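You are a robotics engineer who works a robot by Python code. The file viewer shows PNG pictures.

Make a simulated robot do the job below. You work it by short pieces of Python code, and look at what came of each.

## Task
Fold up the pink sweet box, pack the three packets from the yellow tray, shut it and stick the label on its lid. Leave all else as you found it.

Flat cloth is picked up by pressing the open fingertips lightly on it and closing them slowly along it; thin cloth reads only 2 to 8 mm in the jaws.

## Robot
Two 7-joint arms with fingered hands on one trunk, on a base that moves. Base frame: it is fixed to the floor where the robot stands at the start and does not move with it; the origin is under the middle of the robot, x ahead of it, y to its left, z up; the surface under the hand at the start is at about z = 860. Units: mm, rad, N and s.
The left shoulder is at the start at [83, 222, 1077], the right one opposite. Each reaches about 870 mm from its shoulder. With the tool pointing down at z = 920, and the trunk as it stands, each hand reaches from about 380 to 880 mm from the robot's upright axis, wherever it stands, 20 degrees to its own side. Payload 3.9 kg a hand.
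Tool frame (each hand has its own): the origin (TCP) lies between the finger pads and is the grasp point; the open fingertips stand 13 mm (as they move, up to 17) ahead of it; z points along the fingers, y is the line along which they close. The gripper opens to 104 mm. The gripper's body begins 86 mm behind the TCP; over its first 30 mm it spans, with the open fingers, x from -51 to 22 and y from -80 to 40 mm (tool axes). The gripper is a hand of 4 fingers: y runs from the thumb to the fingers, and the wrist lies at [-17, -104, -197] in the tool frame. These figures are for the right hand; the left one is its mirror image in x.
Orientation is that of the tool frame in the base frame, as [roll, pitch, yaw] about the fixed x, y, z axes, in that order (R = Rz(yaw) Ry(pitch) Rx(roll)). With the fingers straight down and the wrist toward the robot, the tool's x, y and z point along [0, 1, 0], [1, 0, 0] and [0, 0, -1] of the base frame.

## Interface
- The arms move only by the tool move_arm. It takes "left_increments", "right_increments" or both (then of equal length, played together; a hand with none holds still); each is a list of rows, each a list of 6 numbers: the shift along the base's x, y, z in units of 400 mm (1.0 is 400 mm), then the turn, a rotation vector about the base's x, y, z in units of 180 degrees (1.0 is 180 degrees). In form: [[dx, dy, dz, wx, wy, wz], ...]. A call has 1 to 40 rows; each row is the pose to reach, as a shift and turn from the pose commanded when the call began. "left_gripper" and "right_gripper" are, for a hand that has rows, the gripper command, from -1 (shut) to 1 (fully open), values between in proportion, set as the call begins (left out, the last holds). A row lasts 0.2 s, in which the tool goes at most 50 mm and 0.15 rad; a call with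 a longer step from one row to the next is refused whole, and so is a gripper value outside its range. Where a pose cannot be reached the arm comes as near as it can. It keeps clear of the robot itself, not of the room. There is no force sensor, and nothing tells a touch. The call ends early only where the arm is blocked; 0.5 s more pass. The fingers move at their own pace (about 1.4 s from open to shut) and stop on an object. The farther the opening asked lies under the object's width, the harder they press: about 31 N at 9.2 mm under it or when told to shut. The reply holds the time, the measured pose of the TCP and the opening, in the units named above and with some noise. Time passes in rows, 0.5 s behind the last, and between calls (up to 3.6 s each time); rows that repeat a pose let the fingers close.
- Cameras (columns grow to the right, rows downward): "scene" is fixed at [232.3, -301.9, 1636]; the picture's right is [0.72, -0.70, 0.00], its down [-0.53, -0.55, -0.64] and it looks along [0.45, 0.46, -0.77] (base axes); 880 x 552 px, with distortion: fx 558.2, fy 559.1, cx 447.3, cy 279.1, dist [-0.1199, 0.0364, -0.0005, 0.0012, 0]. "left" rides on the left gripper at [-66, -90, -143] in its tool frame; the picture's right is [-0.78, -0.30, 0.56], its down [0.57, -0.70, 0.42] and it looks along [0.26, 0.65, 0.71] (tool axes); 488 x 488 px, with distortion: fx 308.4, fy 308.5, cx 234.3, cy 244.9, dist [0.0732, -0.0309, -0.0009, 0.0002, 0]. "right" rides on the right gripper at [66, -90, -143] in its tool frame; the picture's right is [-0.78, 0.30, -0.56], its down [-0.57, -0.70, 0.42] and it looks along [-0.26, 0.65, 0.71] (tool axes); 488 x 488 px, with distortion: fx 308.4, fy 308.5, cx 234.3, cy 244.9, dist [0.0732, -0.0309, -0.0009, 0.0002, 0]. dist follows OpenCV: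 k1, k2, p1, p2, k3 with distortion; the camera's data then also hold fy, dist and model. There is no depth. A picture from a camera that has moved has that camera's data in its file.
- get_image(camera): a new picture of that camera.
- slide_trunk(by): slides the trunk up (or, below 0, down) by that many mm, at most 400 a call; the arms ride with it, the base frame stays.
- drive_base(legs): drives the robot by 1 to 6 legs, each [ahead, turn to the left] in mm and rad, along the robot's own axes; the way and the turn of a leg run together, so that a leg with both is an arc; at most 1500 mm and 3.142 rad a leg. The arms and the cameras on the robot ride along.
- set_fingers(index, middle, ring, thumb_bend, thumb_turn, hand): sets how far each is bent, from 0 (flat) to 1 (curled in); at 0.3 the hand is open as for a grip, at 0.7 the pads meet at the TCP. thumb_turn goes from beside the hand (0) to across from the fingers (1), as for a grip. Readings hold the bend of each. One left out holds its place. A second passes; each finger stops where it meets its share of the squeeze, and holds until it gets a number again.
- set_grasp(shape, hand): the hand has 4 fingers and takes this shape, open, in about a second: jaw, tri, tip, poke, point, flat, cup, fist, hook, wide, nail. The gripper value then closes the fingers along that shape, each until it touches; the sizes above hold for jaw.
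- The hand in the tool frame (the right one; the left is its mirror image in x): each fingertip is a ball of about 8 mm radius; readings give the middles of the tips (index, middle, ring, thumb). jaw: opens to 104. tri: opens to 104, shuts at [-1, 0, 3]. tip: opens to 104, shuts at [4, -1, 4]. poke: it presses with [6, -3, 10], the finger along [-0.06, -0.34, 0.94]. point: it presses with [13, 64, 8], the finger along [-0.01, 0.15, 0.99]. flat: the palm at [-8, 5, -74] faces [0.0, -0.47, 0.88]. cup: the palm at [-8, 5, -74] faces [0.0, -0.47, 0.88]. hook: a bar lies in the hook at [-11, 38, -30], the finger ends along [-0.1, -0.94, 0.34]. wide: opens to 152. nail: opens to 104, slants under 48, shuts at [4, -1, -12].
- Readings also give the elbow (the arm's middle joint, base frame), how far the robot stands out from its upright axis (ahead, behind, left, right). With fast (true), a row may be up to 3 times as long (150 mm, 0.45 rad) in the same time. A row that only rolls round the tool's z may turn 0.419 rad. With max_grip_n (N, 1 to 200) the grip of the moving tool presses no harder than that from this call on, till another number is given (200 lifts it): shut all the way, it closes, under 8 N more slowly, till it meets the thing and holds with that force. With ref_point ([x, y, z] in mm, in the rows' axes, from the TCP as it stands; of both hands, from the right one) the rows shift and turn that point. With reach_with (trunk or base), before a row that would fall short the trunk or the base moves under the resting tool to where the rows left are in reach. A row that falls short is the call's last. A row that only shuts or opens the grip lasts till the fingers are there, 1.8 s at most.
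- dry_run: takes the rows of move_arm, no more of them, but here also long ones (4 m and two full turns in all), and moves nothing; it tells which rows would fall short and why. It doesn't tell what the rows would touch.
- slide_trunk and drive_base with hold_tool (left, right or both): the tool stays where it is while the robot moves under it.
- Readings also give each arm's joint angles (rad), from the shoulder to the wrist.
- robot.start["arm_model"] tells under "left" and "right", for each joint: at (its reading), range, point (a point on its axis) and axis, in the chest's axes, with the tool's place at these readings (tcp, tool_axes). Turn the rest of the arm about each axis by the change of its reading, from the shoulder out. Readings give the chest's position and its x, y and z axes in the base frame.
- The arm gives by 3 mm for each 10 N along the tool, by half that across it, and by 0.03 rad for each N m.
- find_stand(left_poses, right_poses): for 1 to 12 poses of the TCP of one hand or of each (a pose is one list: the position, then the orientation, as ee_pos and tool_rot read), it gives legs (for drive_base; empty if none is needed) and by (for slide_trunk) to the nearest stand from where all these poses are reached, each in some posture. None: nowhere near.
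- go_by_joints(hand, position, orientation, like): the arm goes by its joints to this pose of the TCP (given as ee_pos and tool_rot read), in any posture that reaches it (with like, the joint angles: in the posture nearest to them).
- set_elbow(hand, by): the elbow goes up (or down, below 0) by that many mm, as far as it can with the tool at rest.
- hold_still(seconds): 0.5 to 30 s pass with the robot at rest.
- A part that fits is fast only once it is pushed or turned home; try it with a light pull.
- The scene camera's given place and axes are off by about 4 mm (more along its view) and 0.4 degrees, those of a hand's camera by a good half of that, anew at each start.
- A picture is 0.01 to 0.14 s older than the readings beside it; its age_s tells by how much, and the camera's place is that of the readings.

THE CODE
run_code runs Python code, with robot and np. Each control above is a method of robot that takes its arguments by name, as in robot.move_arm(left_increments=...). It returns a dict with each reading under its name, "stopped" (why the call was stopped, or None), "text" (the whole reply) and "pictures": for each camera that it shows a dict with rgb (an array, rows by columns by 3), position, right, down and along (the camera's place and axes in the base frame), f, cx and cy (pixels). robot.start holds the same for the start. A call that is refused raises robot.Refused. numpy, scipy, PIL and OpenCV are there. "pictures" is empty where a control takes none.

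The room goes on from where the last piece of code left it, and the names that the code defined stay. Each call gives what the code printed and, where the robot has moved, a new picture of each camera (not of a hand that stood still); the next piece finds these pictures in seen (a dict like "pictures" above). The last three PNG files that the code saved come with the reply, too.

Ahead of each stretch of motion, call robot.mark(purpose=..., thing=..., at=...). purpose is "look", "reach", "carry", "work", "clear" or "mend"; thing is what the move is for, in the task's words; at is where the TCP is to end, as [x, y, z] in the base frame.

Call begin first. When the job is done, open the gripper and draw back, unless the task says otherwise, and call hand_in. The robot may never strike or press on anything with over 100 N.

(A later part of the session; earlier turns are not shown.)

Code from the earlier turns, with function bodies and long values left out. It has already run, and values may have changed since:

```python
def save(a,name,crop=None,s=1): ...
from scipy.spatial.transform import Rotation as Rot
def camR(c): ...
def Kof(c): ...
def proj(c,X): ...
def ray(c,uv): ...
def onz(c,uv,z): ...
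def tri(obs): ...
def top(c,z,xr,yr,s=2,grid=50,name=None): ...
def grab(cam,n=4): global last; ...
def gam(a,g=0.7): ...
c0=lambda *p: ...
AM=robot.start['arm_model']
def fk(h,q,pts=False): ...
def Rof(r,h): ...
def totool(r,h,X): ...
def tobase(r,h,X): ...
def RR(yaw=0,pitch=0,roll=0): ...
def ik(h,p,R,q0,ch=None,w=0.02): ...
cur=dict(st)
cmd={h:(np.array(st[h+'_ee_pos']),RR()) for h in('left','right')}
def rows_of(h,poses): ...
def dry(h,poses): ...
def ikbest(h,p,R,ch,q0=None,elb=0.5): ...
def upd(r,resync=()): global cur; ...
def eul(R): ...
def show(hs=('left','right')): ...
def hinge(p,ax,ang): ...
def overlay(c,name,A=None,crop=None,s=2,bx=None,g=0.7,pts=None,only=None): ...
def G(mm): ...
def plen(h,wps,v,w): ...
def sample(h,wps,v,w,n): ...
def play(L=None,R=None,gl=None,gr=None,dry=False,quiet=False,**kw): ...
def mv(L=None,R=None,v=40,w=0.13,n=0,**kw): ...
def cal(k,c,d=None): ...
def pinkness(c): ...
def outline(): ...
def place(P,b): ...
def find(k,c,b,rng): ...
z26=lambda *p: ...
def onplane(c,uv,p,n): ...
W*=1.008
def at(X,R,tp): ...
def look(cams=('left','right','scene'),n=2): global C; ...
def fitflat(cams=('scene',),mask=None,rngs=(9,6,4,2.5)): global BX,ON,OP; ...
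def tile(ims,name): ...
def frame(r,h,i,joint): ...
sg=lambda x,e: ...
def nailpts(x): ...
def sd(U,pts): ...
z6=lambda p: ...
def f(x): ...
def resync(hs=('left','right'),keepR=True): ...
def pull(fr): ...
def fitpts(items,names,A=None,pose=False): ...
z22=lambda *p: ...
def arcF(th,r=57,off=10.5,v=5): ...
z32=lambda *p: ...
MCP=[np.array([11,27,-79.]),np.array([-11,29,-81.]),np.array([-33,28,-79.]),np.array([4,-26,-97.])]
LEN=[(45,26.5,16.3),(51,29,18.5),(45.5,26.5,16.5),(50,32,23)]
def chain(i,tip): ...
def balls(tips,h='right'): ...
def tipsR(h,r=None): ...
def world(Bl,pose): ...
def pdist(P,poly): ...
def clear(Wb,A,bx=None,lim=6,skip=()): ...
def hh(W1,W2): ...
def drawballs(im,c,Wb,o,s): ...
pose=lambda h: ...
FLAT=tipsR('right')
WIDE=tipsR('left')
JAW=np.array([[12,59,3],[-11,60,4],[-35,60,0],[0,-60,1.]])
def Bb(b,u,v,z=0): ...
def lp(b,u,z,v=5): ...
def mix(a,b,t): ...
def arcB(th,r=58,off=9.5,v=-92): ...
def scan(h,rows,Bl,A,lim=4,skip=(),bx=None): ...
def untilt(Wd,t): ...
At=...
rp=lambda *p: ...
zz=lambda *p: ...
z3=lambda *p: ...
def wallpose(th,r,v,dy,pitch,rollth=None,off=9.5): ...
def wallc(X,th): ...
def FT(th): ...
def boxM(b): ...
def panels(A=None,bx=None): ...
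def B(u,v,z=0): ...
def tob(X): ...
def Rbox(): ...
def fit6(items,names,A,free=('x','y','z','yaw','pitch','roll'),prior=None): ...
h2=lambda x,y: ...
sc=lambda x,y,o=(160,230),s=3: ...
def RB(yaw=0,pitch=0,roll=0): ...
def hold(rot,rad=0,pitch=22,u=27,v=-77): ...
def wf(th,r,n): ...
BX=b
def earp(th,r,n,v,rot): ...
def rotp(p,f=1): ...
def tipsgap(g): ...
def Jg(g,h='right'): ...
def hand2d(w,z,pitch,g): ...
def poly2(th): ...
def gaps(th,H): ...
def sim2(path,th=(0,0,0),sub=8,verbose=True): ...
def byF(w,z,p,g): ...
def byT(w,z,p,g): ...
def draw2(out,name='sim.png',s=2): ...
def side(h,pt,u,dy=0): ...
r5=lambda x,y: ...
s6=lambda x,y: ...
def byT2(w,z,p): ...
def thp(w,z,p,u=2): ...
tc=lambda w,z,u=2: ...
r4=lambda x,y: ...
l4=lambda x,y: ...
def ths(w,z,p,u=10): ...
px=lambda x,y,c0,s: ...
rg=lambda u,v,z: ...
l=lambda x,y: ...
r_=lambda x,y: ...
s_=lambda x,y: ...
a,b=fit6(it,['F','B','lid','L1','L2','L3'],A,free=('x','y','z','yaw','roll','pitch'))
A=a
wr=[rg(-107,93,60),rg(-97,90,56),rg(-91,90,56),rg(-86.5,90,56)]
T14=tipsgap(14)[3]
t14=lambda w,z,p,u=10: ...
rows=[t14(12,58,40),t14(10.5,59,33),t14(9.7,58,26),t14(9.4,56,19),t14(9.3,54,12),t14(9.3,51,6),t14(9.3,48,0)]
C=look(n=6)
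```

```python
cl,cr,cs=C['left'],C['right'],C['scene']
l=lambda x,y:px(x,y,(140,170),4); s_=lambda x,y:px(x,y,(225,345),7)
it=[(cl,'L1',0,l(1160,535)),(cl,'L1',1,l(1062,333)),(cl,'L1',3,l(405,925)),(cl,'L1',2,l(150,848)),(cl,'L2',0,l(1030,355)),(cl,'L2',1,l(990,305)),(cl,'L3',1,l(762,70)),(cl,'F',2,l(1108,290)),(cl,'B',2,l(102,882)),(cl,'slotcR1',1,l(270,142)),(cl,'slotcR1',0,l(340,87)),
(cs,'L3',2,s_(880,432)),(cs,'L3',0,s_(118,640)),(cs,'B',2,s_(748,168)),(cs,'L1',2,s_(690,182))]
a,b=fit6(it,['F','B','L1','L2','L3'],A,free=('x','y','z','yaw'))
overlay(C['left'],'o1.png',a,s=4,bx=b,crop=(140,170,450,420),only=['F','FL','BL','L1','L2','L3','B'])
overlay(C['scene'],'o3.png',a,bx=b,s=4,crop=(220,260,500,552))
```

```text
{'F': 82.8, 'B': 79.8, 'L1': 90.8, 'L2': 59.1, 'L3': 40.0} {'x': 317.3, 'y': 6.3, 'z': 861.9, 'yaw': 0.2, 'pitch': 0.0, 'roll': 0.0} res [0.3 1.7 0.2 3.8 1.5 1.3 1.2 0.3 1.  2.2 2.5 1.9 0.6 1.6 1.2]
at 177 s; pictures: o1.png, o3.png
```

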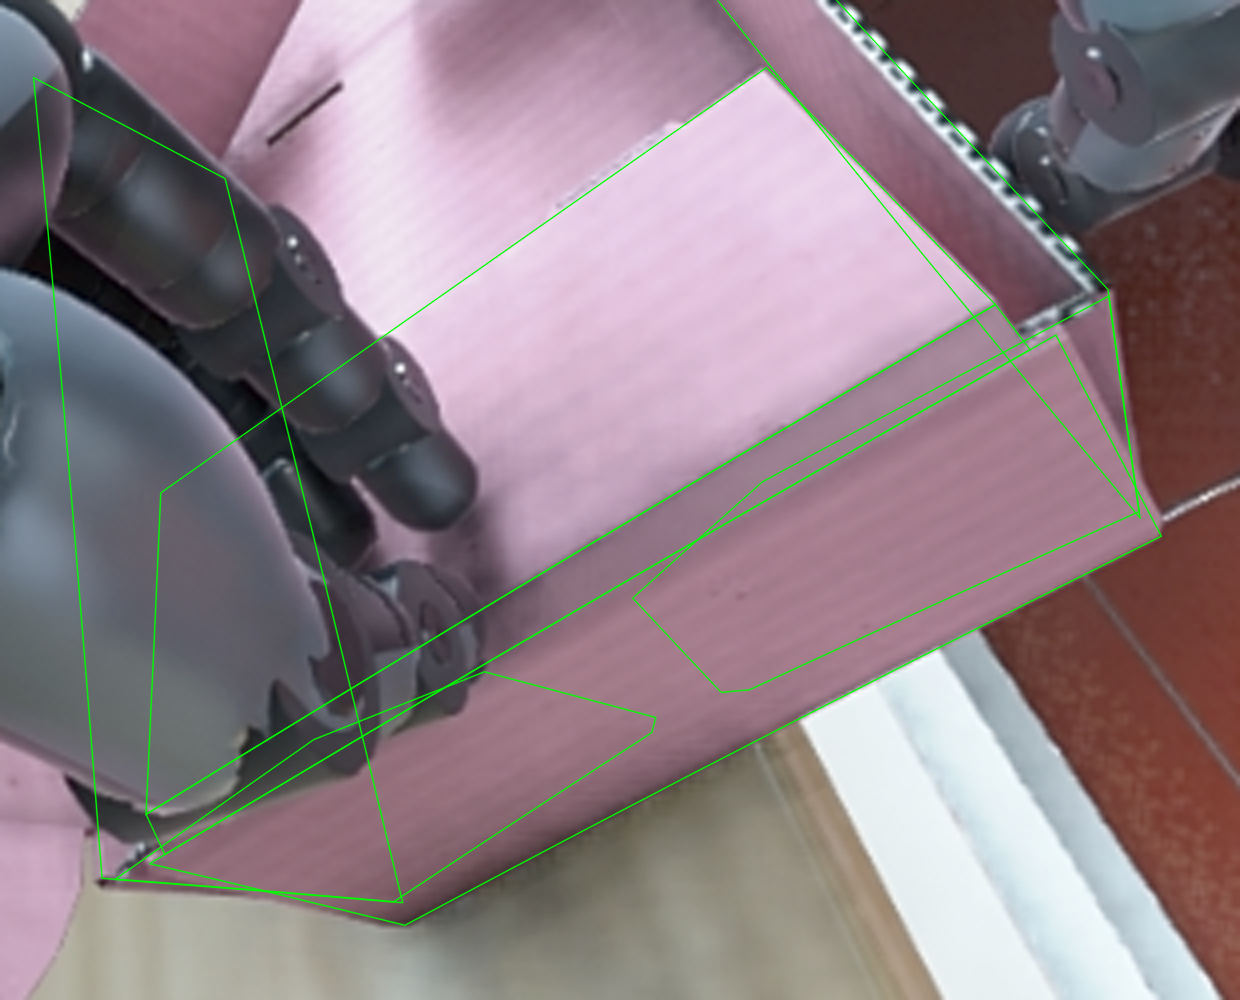

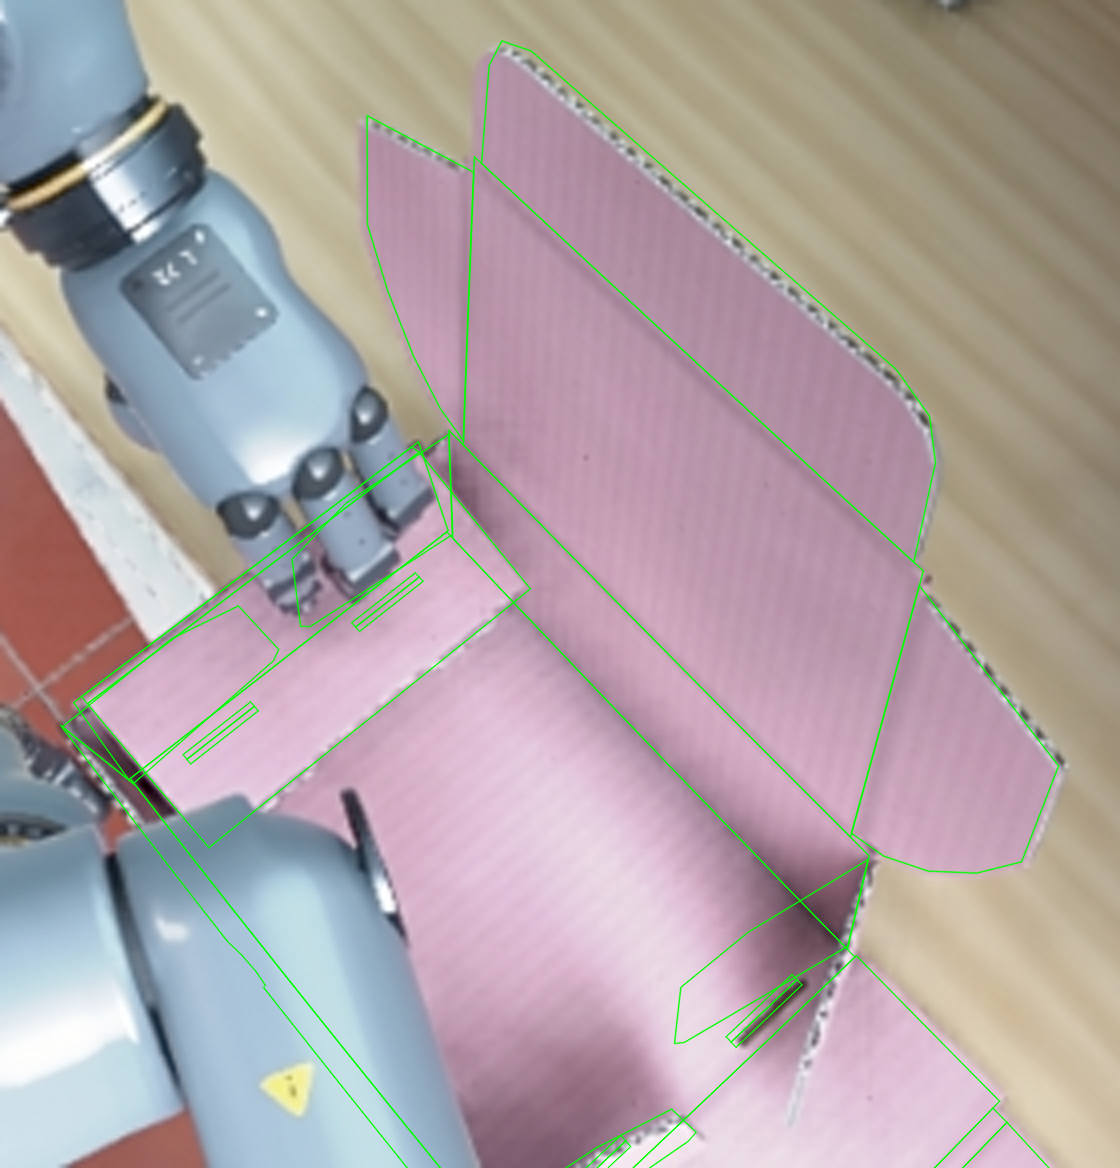

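```python
A=a; BX.update(b); BX['z']=862.
save(gam(C['scene']['rgb'],0.9),'s.png',crop=(350,450,500,552),s=7)
save(gam(C['left']['rgb'],0.7),'l.png',crop=(140,70,300,230),s=6)
```

```text
at 177 s; pictures: s.png, l.png
```

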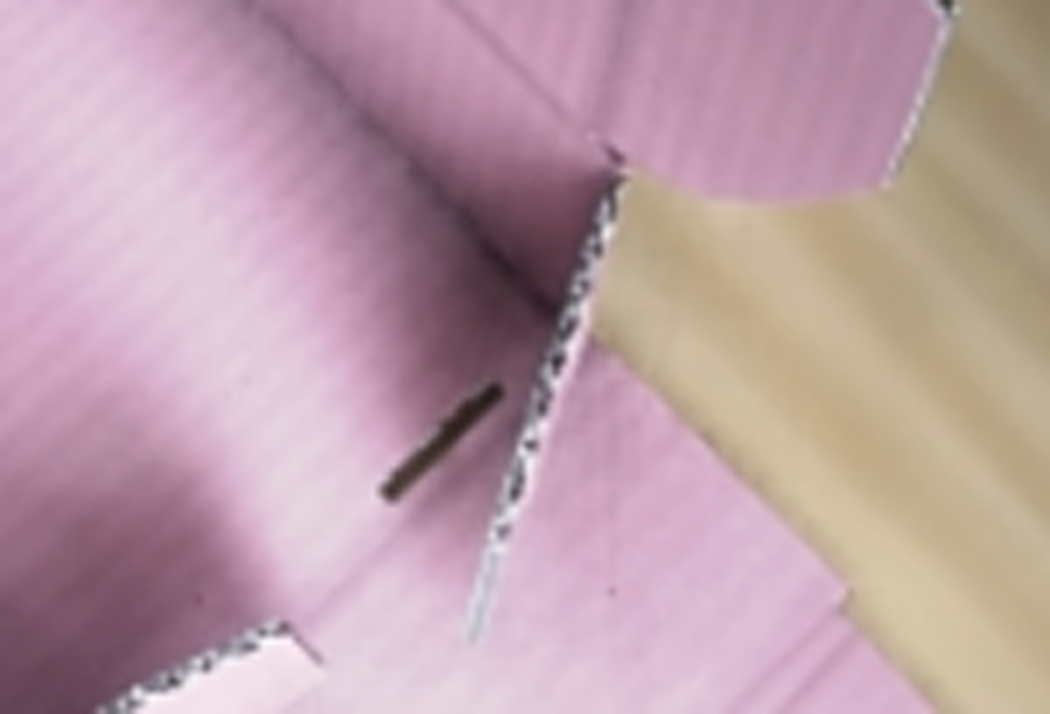

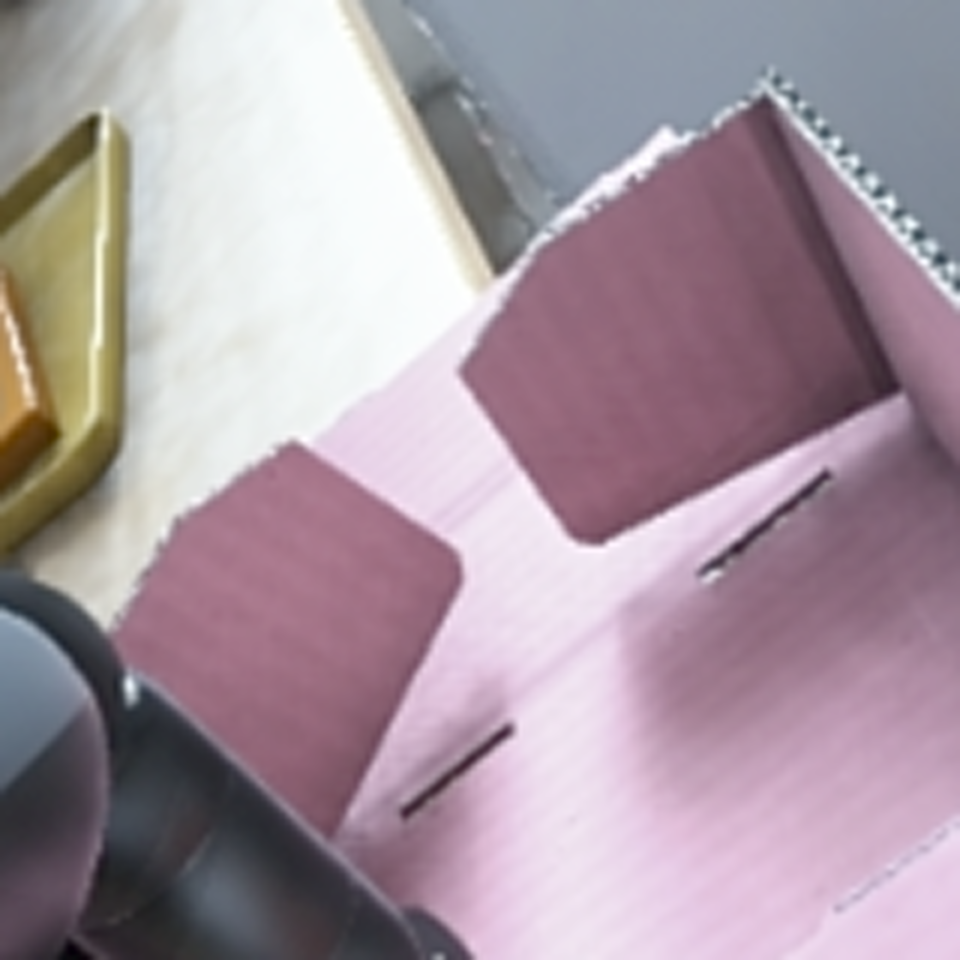

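```python
l2=lambda x,y:px(x,y,(140,70),6); s2=lambda x,y:px(x,y,(350,450),7)
it2=it+[(cl,'BR',3,l2(290,441)),(cl,'BR',4,l2(176,520)),(cl,'BR',2,l2(456,552)),(cl,'FR',3,l2(460,374)),(cl,'FR',4,l2(535,245)),(cl,'FR',2,l2(578,538)),(cl,'F',8,l2(770,80)),(cs,'BR',3,s2(472,640)),(cs,'BR',4,s2(497,545)),(cs,'FR',3,s2(322,662)),(cs,'FR',4,s2(285,625)),(cs,'B',3,s2(620,165)),(cs,'slotcR1',0,s2(385,495)),(cs,'slotcR1',1,s2(499,388)),(cl,'slotcR-1',0,l2(702,577)),(cl,'slotcR-1',1,l2(830,474))]
a,b=fit6(it2,['F','B','L1','L2','L3','FR','BR'],A,free=('x','y','z','yaw'))
A=a;BX.update(b);BX['z']=862.
print(tob(panels(A)['BR']))
def earpt(s,r,e,Bd):
    e=np.radians(e);b_=np.radians(Bd)
    return np.array([73.7+r*np.cos(b_)-s*np.sin(e)*np.sin(b_),-111.6-s*np.cos(e),r*np.sin(b_)+s*np.sin(e)*np.cos(b_)])
for hd in (90,97,104):
  for g in (40,56):
    for e in (70,76,82):
      X=earpt(54,42,e,80); p=(B(*X),RB(hd,-8,0))
      print(hd,g,e,clear(world(Jg(g),p),A,lim=7))
```

```text
{'F': 84.1, 'B': 79.5, 'L1': 90.2, 'L2': 59.5, 'L3': 40.2, 'FR': 73.4, 'BR': 62.0} {'x': 317.5, 'y': 5.7, 'z': 861.7, 'yaw': 0.4, 'pitch': 0.0, 'roll': 0.0} res [ 1.1  1.5  0.6  4.3  1.7  1.5  1.1  4.4  1.4  2.2  2.2  1.8  0.4  1.5
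  1.   1.3  1.5  1.8  1.7  0.4  1.   1.  12.7 21.4  4.8 20.8  0.7  1.7
  1.7  2.2  2.3]
[[  74.2 -111.6    2.5]
 [  16.8 -142.5   13. ]
 [  14.1 -144.4   17.6]
 [  22.  -144.4   60.4]
 [  45.2 -133.2   69.3]
 [  85.7 -111.6   64.9]]
90 40 70 {}
90 40 76 {'BR': ('thumbT', 3.5)}
90 40 82 {'BR': ('thumbT', -1.9)}
90 56 70 {}
90 56 76 {}
90 56 82 {'BR': ('thumb2', 4.8)}
97 40 70 {}
97 40 76 {'BR': ('thumbT', 5.0)}
97 40 82 {'BR': ('thumbT', -0.5)}
97 56 70 {}
97 56 76 {}
97 56 82 {'BR': ('thumbT', 6.6)}
104 40 70 {}
104 40 76 {'BR': ('thumbT', 6.0)}
104 40 82 {'BR': ('thumbT', 0.6)}
104 56 70 {}
104 56 76 {}
104 56 82 {}
at 177 s; pictures: none, as the robot has not moved
```

```python
def aboutB(p,deg):
    ax=Rbox()@np.array([0,-1,0.]);c=B(73.7,0,0);Q=Rot.from_rotvec(ax*np.radians(deg)).as_matrix()
    return (c+Q@(p[0]-c),Q@p[1])
G0=(B(*earpt(54,40,80,79.5)),RB(100,-6,0))
G1=aboutB(G0,8.5)
print(tob(G0[0]),tob(G1[0]),clear(world(Jg(0),G1),dict(A,B=88,BR=80),lim=10))
pr,Rr=cmd['right']
up=np.array([0,0,1.])
wr=[(pr+[-8,-4,26],Rr),(B(-108,25,110),RB(97,-2,-10)),(B(-25,-85,120),RB(100,-6,-3)),(G0[0]+[4,0,58],G0[1]),G0]
rows=sample('right',wr,40,.13,11)
scan('right',rows,Jg(56),dict(A,F=82),lim=6)
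pl,Rl=cmd['left']
Lr=[(pl-5*up,Rl),(pl-8*up,Rl)]
play(L=Lr,R=rows,dry=True)
WLf=world(Jg(14,'left'),pose('left'));print([hh(world(Jg(56),p),WLf)[2] for p in rows])
```

```text
[[  28.7 -121.    49. ]] [[  21.9 -121.    41.8]] {'BR': ('indexT', -2.4)}
every row is in reach
[86.9, 73.7, 59.8, 49.4, 51.8, 64.6, 79.4, 90.1, 102.5, 103.5, 109.0]
at 177 s; pictures: scene
```

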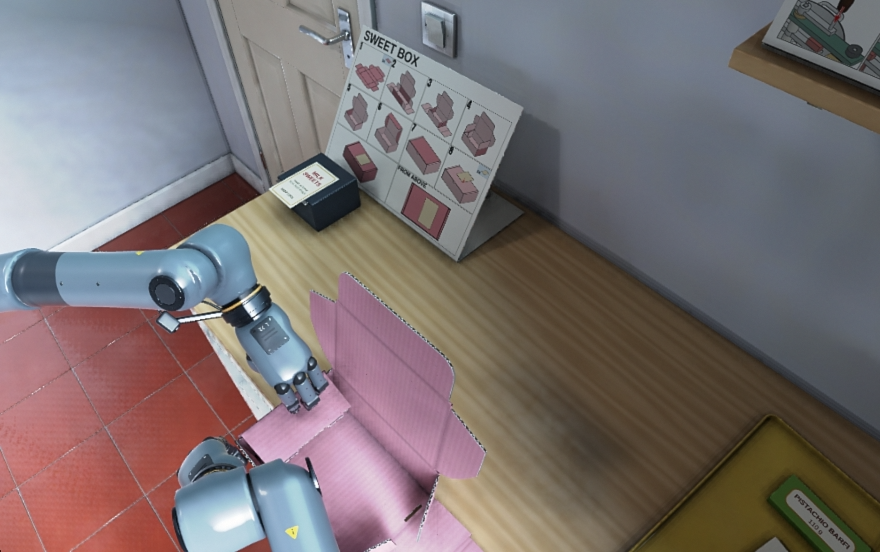

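```python
robot.mark(purpose='reach',thing='pink sweet box (right back ear)',at=[float(x) for x in G0[0]])
play(L=[(pl-5*up,Rl)],R=[(pr,Rr)]+rows,gr=56)
print(tob(tobase(cur,'left',cur['left_fingertips'])),tob(tobase(cur,'right',cur['right_fingertips'])))
C=look(n=4)
overlay(C['left'],'o1.png',A,s=4,crop=(140,170,450,420),only=['F','L1','L2','L3','B'])
overlay(C['right'],'o2.png',A,s=2,g=.9)
```

```text
t 179.4 stopped None chest [-179.4, -0.5, 1220.9]
left [330.6, 104.9, 946.1] err [ 3.  -2.2  9.1] [ 0.004 -0.006  0.001] gap 7.2 jaw q [0.67, 1.02, -0.69, 1.98, 1.64, -1.15, -0.69]
    tips [[-8.3, 8.3, 4.6], [11.0, 10.9, 4.5], [30.2, 8.5, 0.2], [-1.2, -10.9, 2.4]] bend [0.67, 0.66, 0.7, 0.65, 1.0]
    base [[322.7, 96.1, 941.8], [342.0, 94.2, 942.4], [361.1, 97.4, 946.8], [329.1, 115.6, 943.1]]
right [350.2, -116.6, 910.6] err [ 3.1 -1.5 -0.4] [-0.005  0.002 -0.005] gap 55.3 jaw q [0.83, 0.88, -0.87, 1.4, -1.44, 1.32, 1.89]
    tips [[10.3, 34.7, 3.8], [-11.4, 36.2, 4.1], [-33.4, 35.4, 0.1], [-0.2, -37.2, 2.6]] bend [0.49, 0.49, 0.48, 0.49, 1.0]
    base [[334.1, -84.9, 903.1], [355.2, -79.6, 902.5], [376.9, -76.1, 906.5], [356.9, -153.2, 912.1]]
[[  5.7  90.4  79.8]
 [ 25.1  88.3  80.4]
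 [ 44.2  91.4  84.8]
 [ 12.3 109.8  81.1]] [[  15.9  -90.7   41.1]
 [  37.   -85.6   40.5]
 [  58.8  -82.2   44.5]
 [  38.3 -159.2   50.1]]
at 179 s; pictures: scene, right, o1.png, o2.png
```

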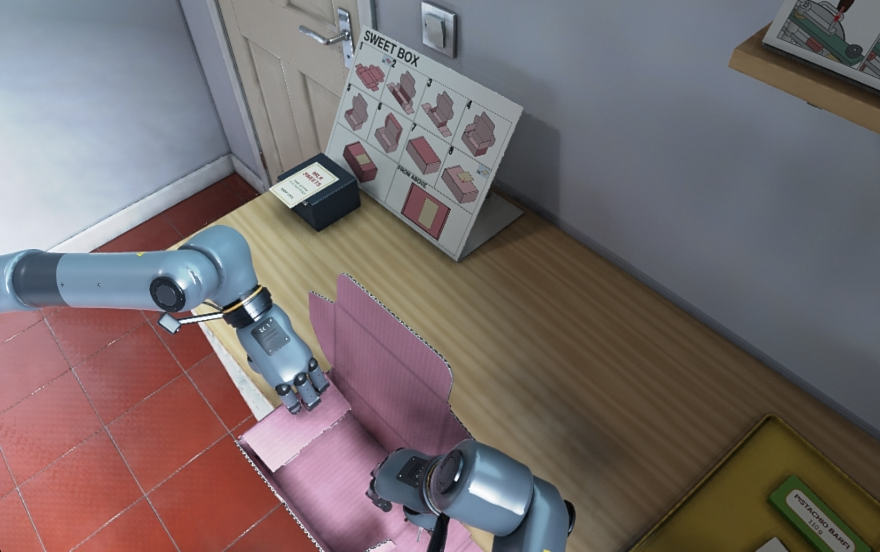

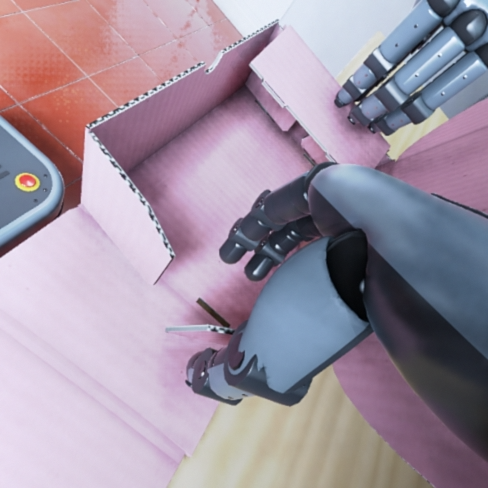

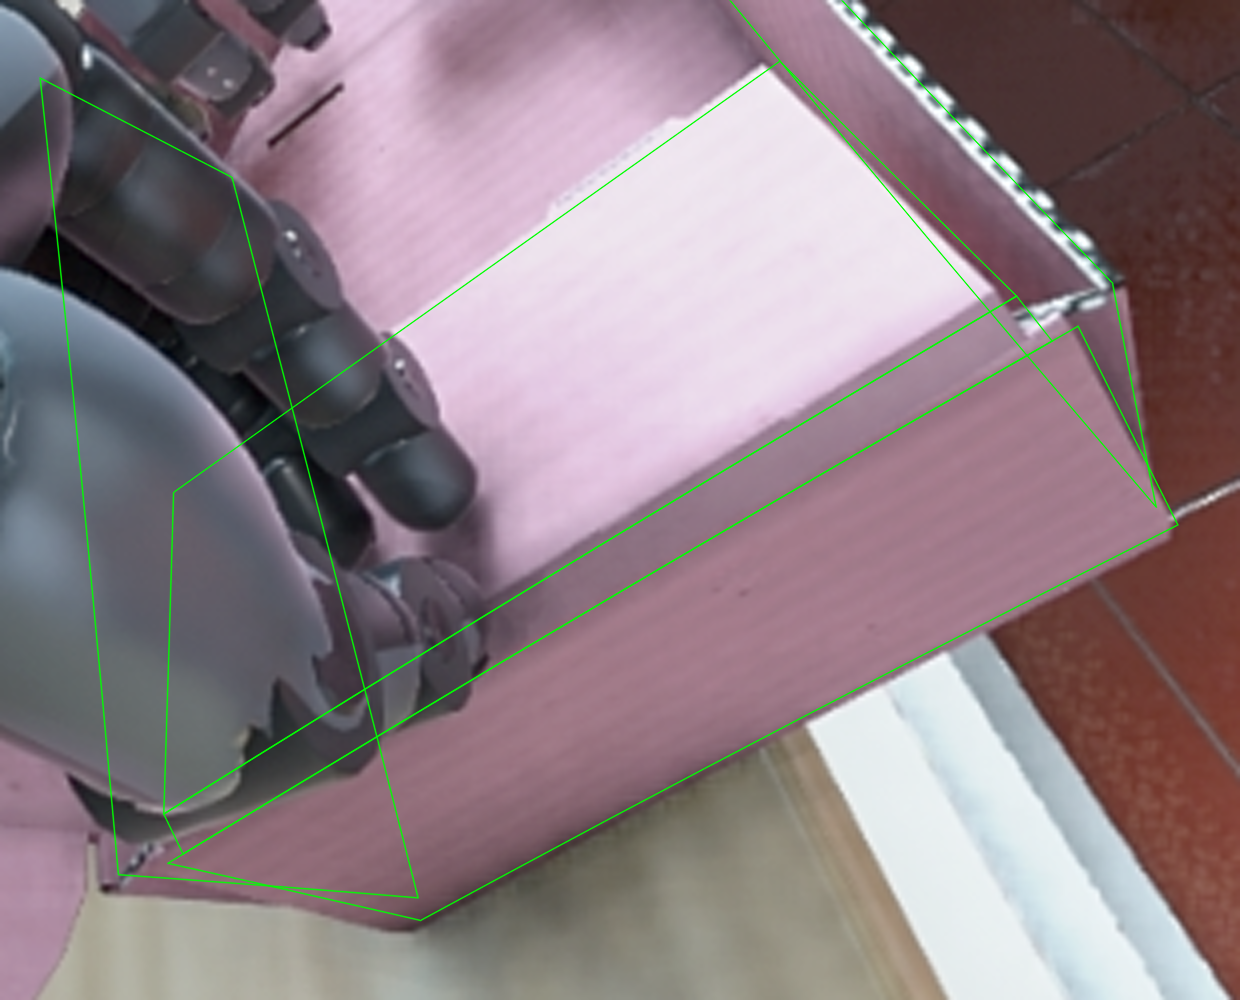

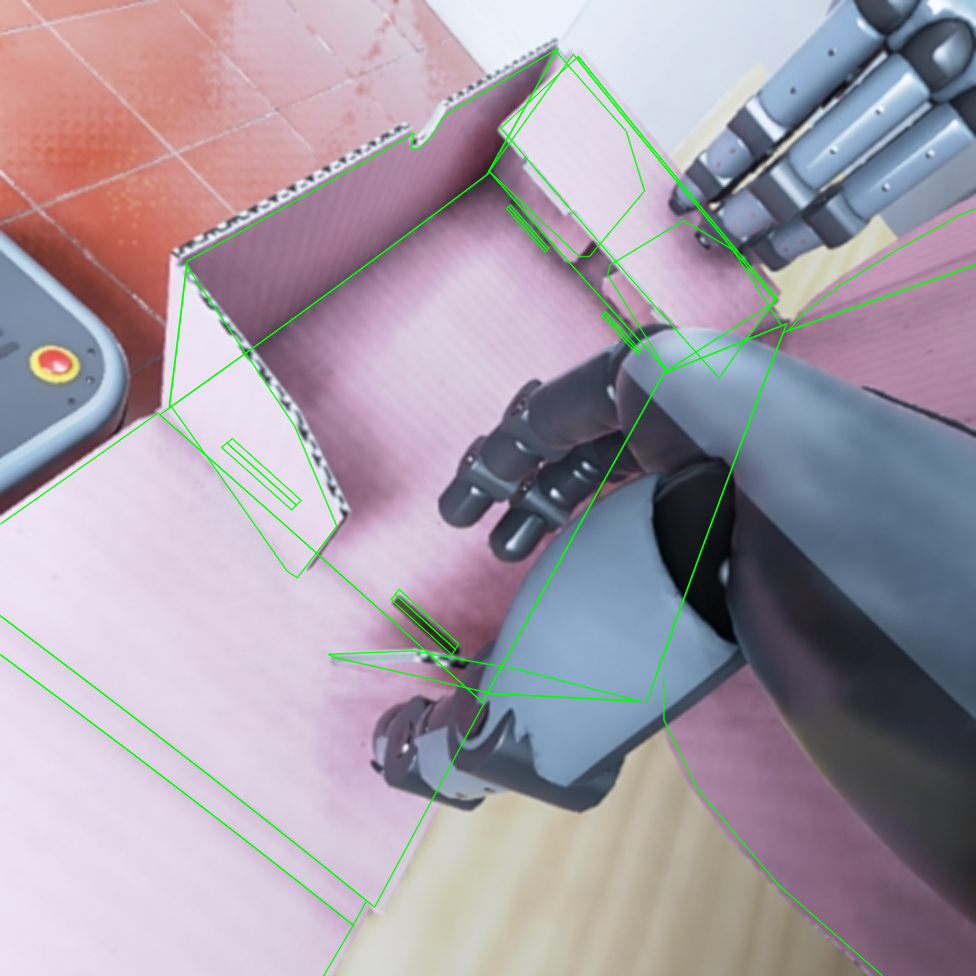

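```python
cmd['right']=pose('right')
robot.mark(purpose='work',thing='pink sweet box (back wall upright by its right ear)',at=[float(x) for x in G1[0]])
play(R=[G0,G0,G0],gr=0)
if cur['right_finger_gap']>4: upd(robot.hold_still(seconds=1.0)); show(['right'])
```

```text
t 180.5 stopped None chest [-179.5, -0.6, 1220.9]
right [348.2, -115.1, 912.6] err [ 1.1 -0.   1.6] [-0.005  0.    -0.006] gap 32.6 jaw q [0.83, 0.89, -0.87, 1.41, -1.44, 1.32, 1.9]
    tips [[8.6, 21.1, 4.0], [-10.6, 22.2, 4.4], [-31.1, 22.2, 0.3], [0.1, -25.7, 2.5]] bend [0.59, 0.59, 0.59, 0.56, 1.0]
    base [[336.1, -96.4, 906.3], [354.9, -92.0, 905.8], [375.0, -88.0, 909.8], [352.6, -140.5, 912.9]]
t 181.7 stopped None chest [-179.5, -0.5, 1220.9]
right [348.2, -115.0, 912.7] err [1.1 0.1 1.7] [-0.005  0.    -0.004] gap 0.0 jaw q [0.83, 0.89, -0.87, 1.41, -1.44, 1.32, 1.9]
    tips [[6.9, 6.8, 4.5], [-10.0, 5.7, 4.2], [-30.2, 6.1, 0.0], [0.4, -11.8, 2.3]] bend [0.7, 0.7, 0.7, 0.68, 1.0]
    base [[340.3, -110.1, 907.5], [357.1, -108.1, 907.9], [376.9, -103.7, 912.0], [349.9, -126.9, 911.7]]
at 182 s; pictures: scene, right
```

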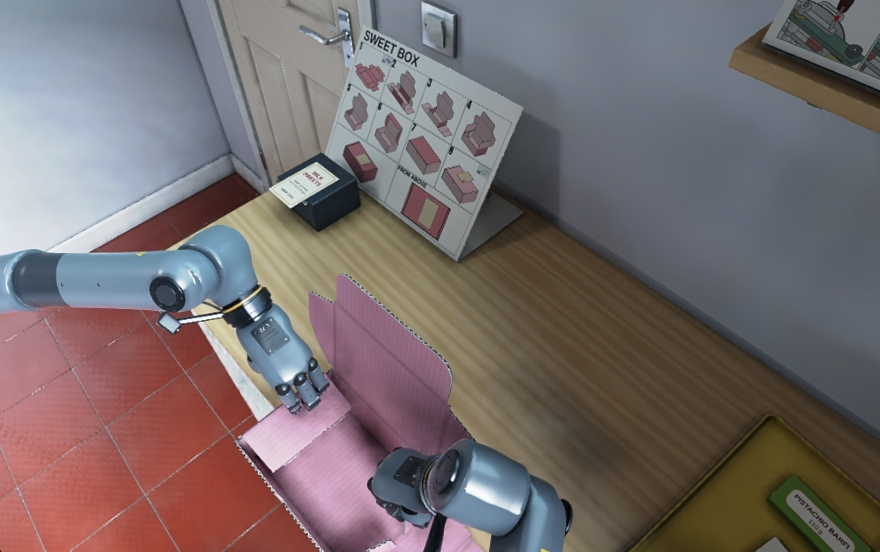

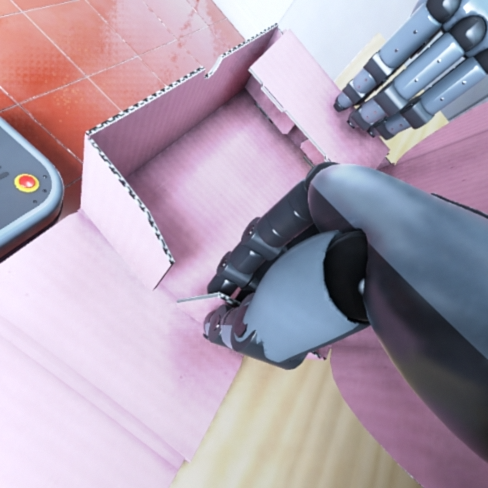

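```python
play(R=[G0,aboutB(G0,3),aboutB(G0,6),aboutB(G0,9)]); show(['left'])
print(tob(tobase(cur,'left',cur['left_fingertips'])))
C=look(n=4)
overlay(C['left'],'o1.png',None,s=4,crop=(140,170,450,420))
overlay(C['scene'],'o3.png',dict(A,B=88),s=4,crop=(220,260,500,552),only=['lid','L3','B','F'])
overlay(C['right'],'o2.png',None,s=4,crop=(200,0,450,200),g=1)
```

```text
t 183.1 stopped None chest [-178.7, 0.6, 1220.2]
right [338.8, -113.3, 905.4] err [-1.2  1.8  2. ] [0.006 0.001 0.004] gap 0.0 jaw q [0.75, 0.97, -0.84, 1.59, -1.52, 1.17, 1.9]
    tips [[6.6, 4.7, 2.5], [-11.2, 4.2, 4.0], [-29.8, 3.2, 0.7], [0.2, -8.7, 1.9]] bend [0.71, 0.71, 0.71, 0.69, 1.0]
    base [[332.1, -110.2, 901.3], [349.7, -107.5, 902.7], [367.3, -104.8, 908.9], [340.4, -122.0, 904.6]]
t 183.1 stopped None chest [-178.7, 0.6, 1220.2]
left [329.3, 107.2, 944.4] err [1.7 0.1 7.4] [ 0.006 -0.006  0.001] gap 6.8 jaw q [0.67, 1.02, -0.69, 1.98, 1.64, -1.15, -0.69]
    tips [[-6.9, 8.7, 5.1], [10.8, 11.0, 4.2], [30.2, 8.5, 0.2], [-1.2, -10.3, 1.4]] bend [0.68, 0.67, 0.7, 0.65, 1.0]
    base [[322.8, 98.0, 939.7], [340.5, 96.4, 940.9], [359.8, 99.7, 945.1], [327.8, 117.4, 942.4]]
[[  5.9  92.3  77.7]
 [ 23.6  90.5  78.9]
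 [ 42.9  93.7  83.1]
 [ 11.  111.6  80.4]]
at 183 s; pictures: scene, right, o1.png, o3.png, o2.png
```

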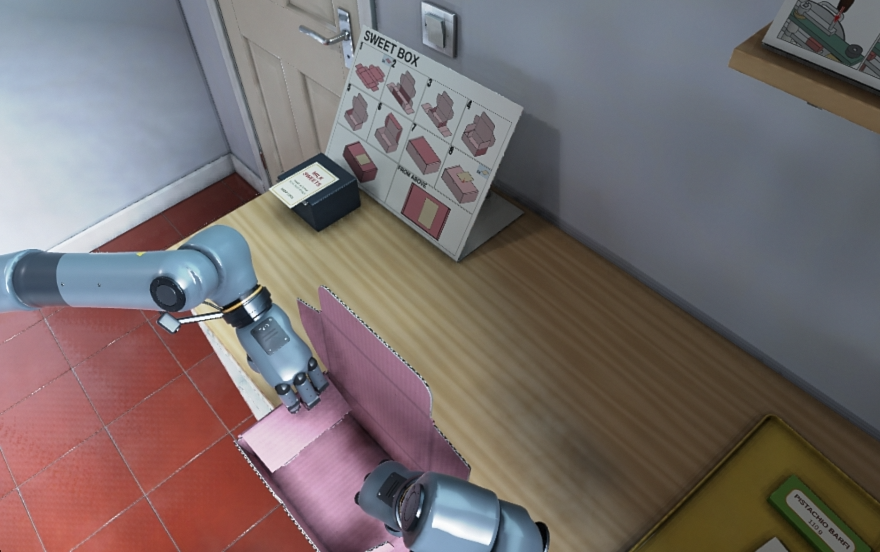

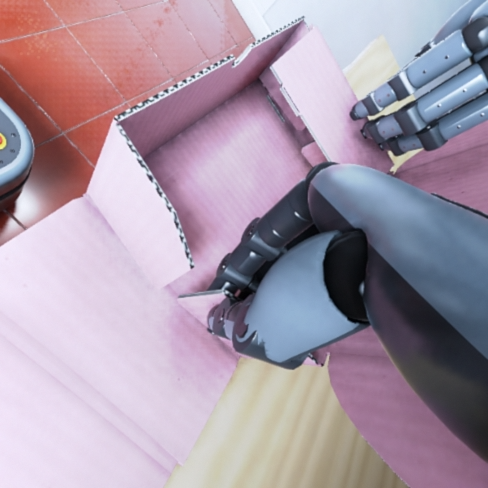

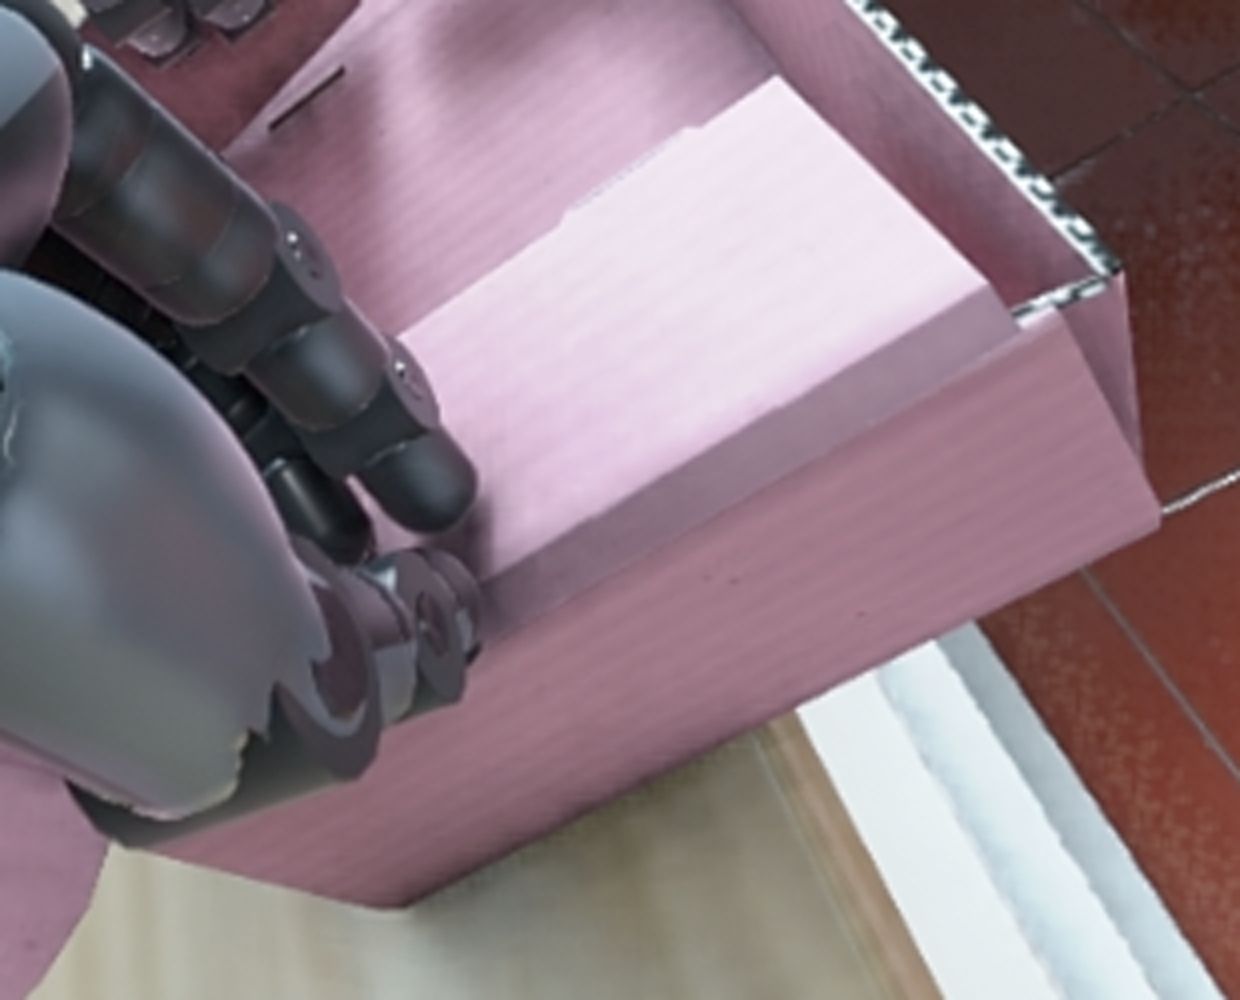

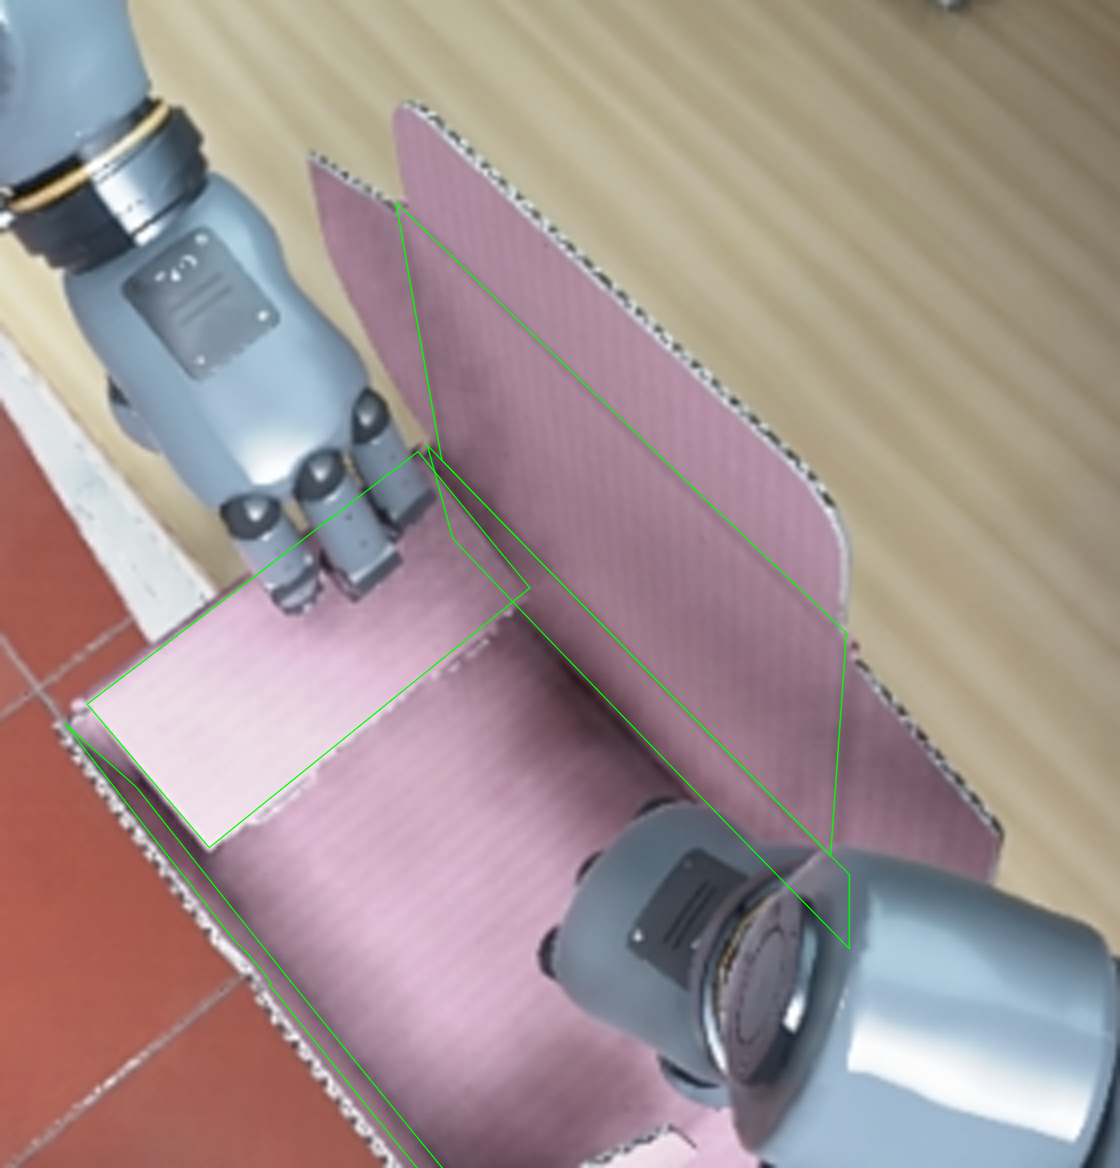

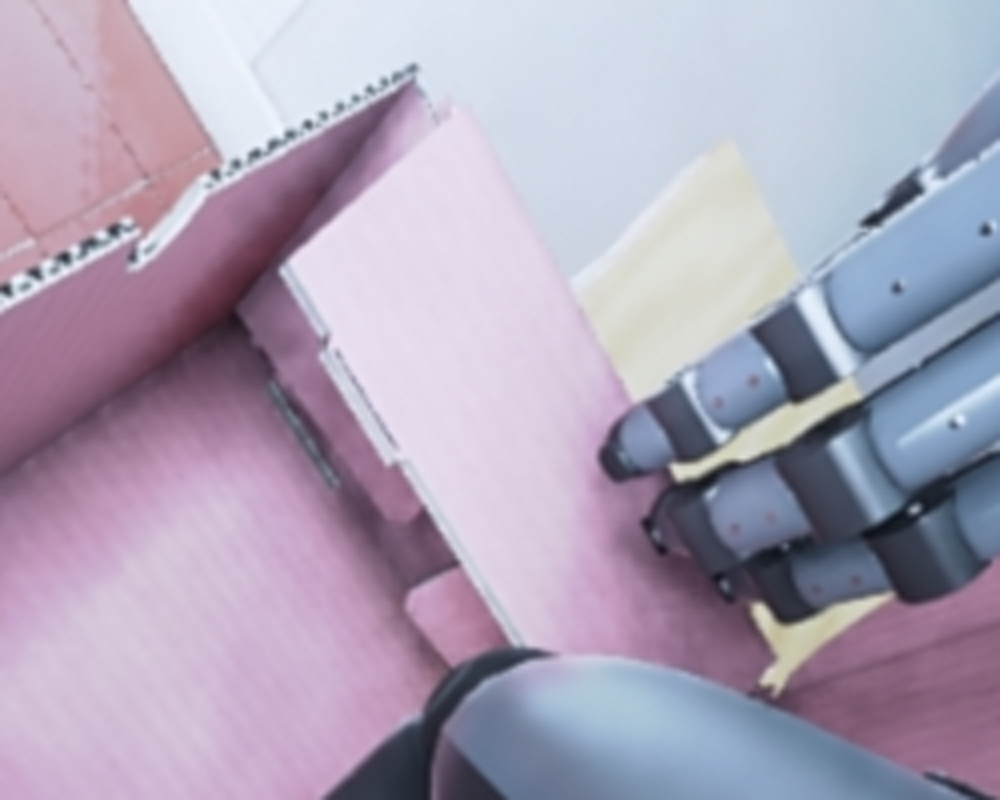

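```python
cl,cr,cs=C['left'],C['right'],C['scene']
l=lambda x,y:px(x,y,(140,170),4); r_=lambda x,y:px(x,y,(200,0),4); s_=lambda x,y:px(x,y,(220,260),4)
it=[(cl,'L1',0,l(1160,520)),(cl,'L1',1,l(1057,310)),(cl,'L1',3,l(402,908)),(cl,'L2',0,l(1022,330)),(cl,'L2',1,l(985,283)),(cl,'L3',1,l(777,75)),(cl,'F',2,l(1118,270)),(cl,'slotcR1',1,l(272,127)),(cl,'slotcR1',0,l(343,70)),
(cr,'F',2,r_(415,72)),(cr,'L3',1,r_(283,268)),(cr,'L1',1,r_(448,102)),(cr,'F',1,r_(238,308)),(cr,'F',8,(116,119)),(cr,'F',0,(86,195)),(cs,'lid',2,s_(402,208)),(cs,'lid',3,s_(850,640)),(cs,'L3',1,s_(208,852))]
a,b=fit6(it,['F','B','L1','L2','L3'],dict(A,lid=-1.5),free=('x','y','z','yaw'))
overlay(C['left'],'o1.png',a,bx=b,s=8,crop=(330,180,450,310),only=['F','FL','L1','L2','L3','B'])
```

```text
{'F': 81.1, 'B': 86.8, 'L1': 90.5, 'L2': 58.5, 'L3': 45.8} {'x': 316.5, 'y': 5.1, 'z': 861.4, 'yaw': -0.3, 'pitch': 0.0, 'roll': 0.0} res [1.5 2.1 1.7 0.7 1.1 1.1 3.  2.3 2.6 1.1 0.1 1.  4.5 1.9 5.1 1.1 0.7 0.6]
at 183 s; pictures: o1.png
```

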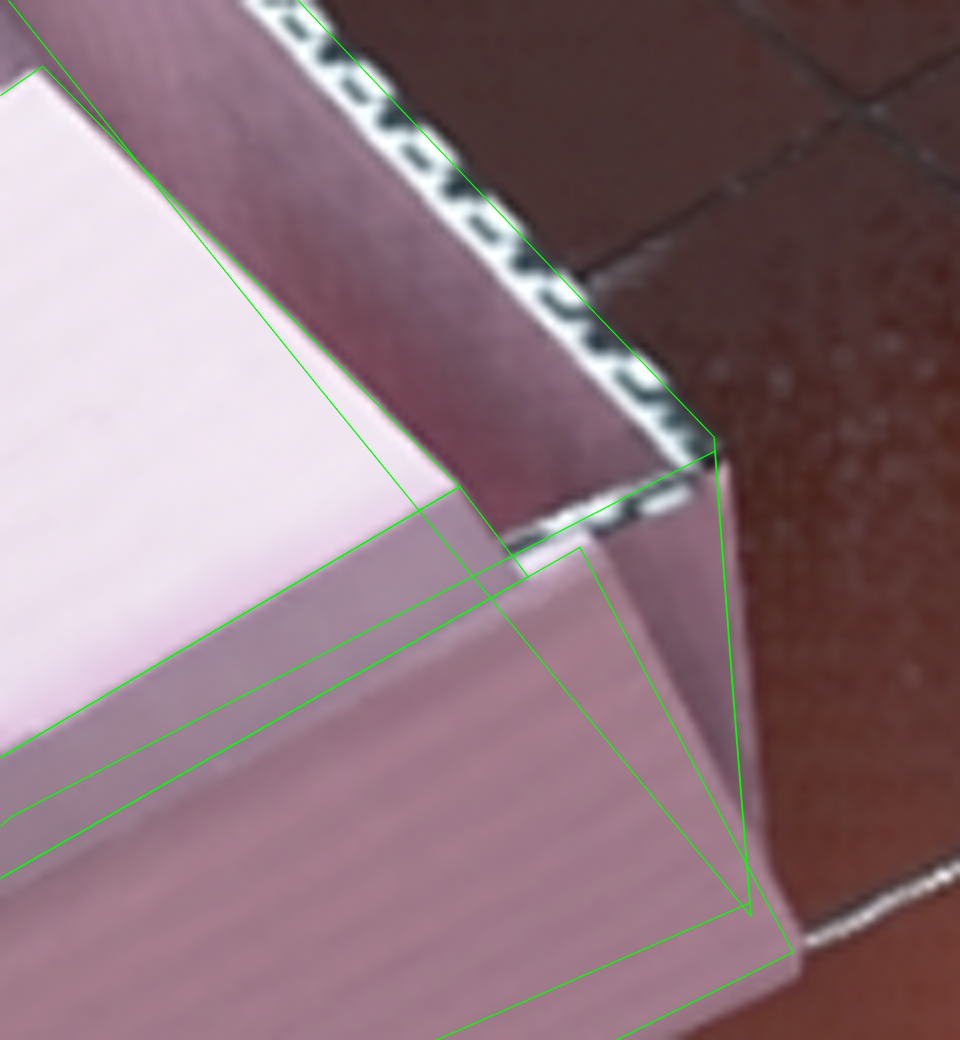

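```python
A=a; BX.update(b); BX['z']=862.
print(FLAT,WIDE,JAW,MCP,LEN)
print(AM['right']['range'])
print([ln for ln in cur['text'].split('\n') if 'allow' in ln])
ch=np.array(cur['chest position'])
for hd in (0,15):
  for roll in (35,50,65):
    for pit in (0,15):
      R=RB(hd,pit,roll);p=B(0,-95,40)
      for q0 in (cur['right_joint angles'],[0.6,0.8,-0.2,1.9,1.3,-1.4,0.]):
        q,e1,e2,m=ikbest('right',p,R,ch,q0);print(hd,roll,pit,q.round(2),round(e1,1),round(e2,1),round(m,2))
```

```text
[[ 16.2  94.9 -23.5]
 [-10.6 106.  -18.8]
 [-38.6  96.4 -24.5]
 [ 42.1  55.7 -46.9]] [[ 15.   83.2 -15.3]
 [-10.7  83.5 -12.9]
 [-36.5  82.8 -15.9]
 [  1.  -84.6 -14.4]] [[ 12.  59.   3.]
 [-11.  60.   4.]
 [-35.  60.   0.]
 [  0. -60.   1.]] [array([ 11.,  27., -79.]), array([-11.,  29., -81.]), array([-33.,  28., -79.]), array([  4., -26., -97.])] [(45, 26.5, 16.3), (51, 29, 18.5), (45.5, 26.5, 16.5), (50, 32, 23)]
[[-1.15192, 2.96706], [-0.40143, 2.56563], [-2.56563, 2.56563], [0.03491, 2.51327], [-2.86234, 2.86234], [-2.00713, 2.00713], [-3.00197, 3.00197]]
["right joints allow a turn about the tool's z of: [1.222, -6.283]"]
0 35 0 [ 0.73  1.34 -1.38  2.21  0.13 -0.49  2.05] 0.0 0.0 0.3
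0 35 0 [-0.09  0.32 -0.34  2.22  0.44 -1.16  0.7 ] 0.0 0.0 0.29
0 35 15 [ 0.19  1.1  -0.95  2.21 -0.26 -0.67  1.98] 0.0 0.0 0.31
0 35 15 [-0.26  0.27 -0.44  2.24  0.09 -0.85  0.79] 0.0 0.0 0.27
0 50 0 [ 0.37  1.27 -1.07  2.09  0.01 -0.2   2.11] 0.0 0.0 0.42
0 50 0 [-0.15  0.33 -0.23  2.18  0.74 -1.    0.62] 0.0 0.0 0.33
0 50 15 [-0.04  0.96 -0.74  2.11 -0.32 -0.37  2.05] 0.0 0.0 0.4
0 50 15 [-0.31  0.26 -0.35  2.22  0.4  -0.7   0.73] 0.0 0.0 0.29
0 65 0 [ 0.14  1.11 -0.86  1.96 -0.01  0.06  2.11] 0.0 0.0 0.55
0 65 0 [-0.19  0.35 -0.16  2.11  1.11 -0.86  0.49] 0.0 0.0 0.41
0 65 15 [-0.17  0.78 -0.61  2.   -0.31 -0.1   2.06] 0.0 0.0 0.51
0 65 15 [-0.34  0.25 -0.26  2.18  0.79 -0.59  0.58] 0.0 0.0 0.33
15 35 0 [ 1.1   1.37 -1.75  2.09  0.15 -0.14  2.01] 0.0 0.0 0.42
15 35 0 [ 0.03  0.52 -0.32  2.16  0.82 -1.14  0.52] 0.0 0.0 0.36
15 35 15 [ 0.41  1.27 -1.12  2.12 -0.24 -0.32  2.05] 0.0 0.0 0.39
15 35 15 [-0.18  0.33 -0.31  2.23  0.56 -0.93  0.43] 0.0 0.0 0.28
15 50 0 [ 0.74  1.33 -1.42  1.94  0.02  0.14  2.15] 0.0 0.0 0.57
15 50 0 [-0.    0.52 -0.23  2.07  1.14 -1.03  0.43] 0.0 0.0 0.44
15 50 15 [ 0.17  1.15 -0.88  2.01 -0.22 -0.06  2.08] 0.0 0.0 0.5
15 50 15 [-0.2   0.34 -0.21  2.17  0.89 -0.86  0.38] 0.0 0.0 0.34
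15 65 0 [ 0.5   1.21 -1.2   1.8   0.05  0.38  2.15] 0.0 0.0 0.72
15 65 0 [-0.02  0.48 -0.15  1.95  1.46 -1.01  0.29] 0.0 0.0 0.57
15 65 15 [ 0.06  1.02 -0.77  1.89 -0.14  0.16  2.09] 0.0 0.0 0.62
15 65 15 [-0.2   0.36 -0.15  2.08  1.24 -0.79  0.31] 0.0 0.0 0.43
at 183 s; pictures: none, as the robot has not moved
```

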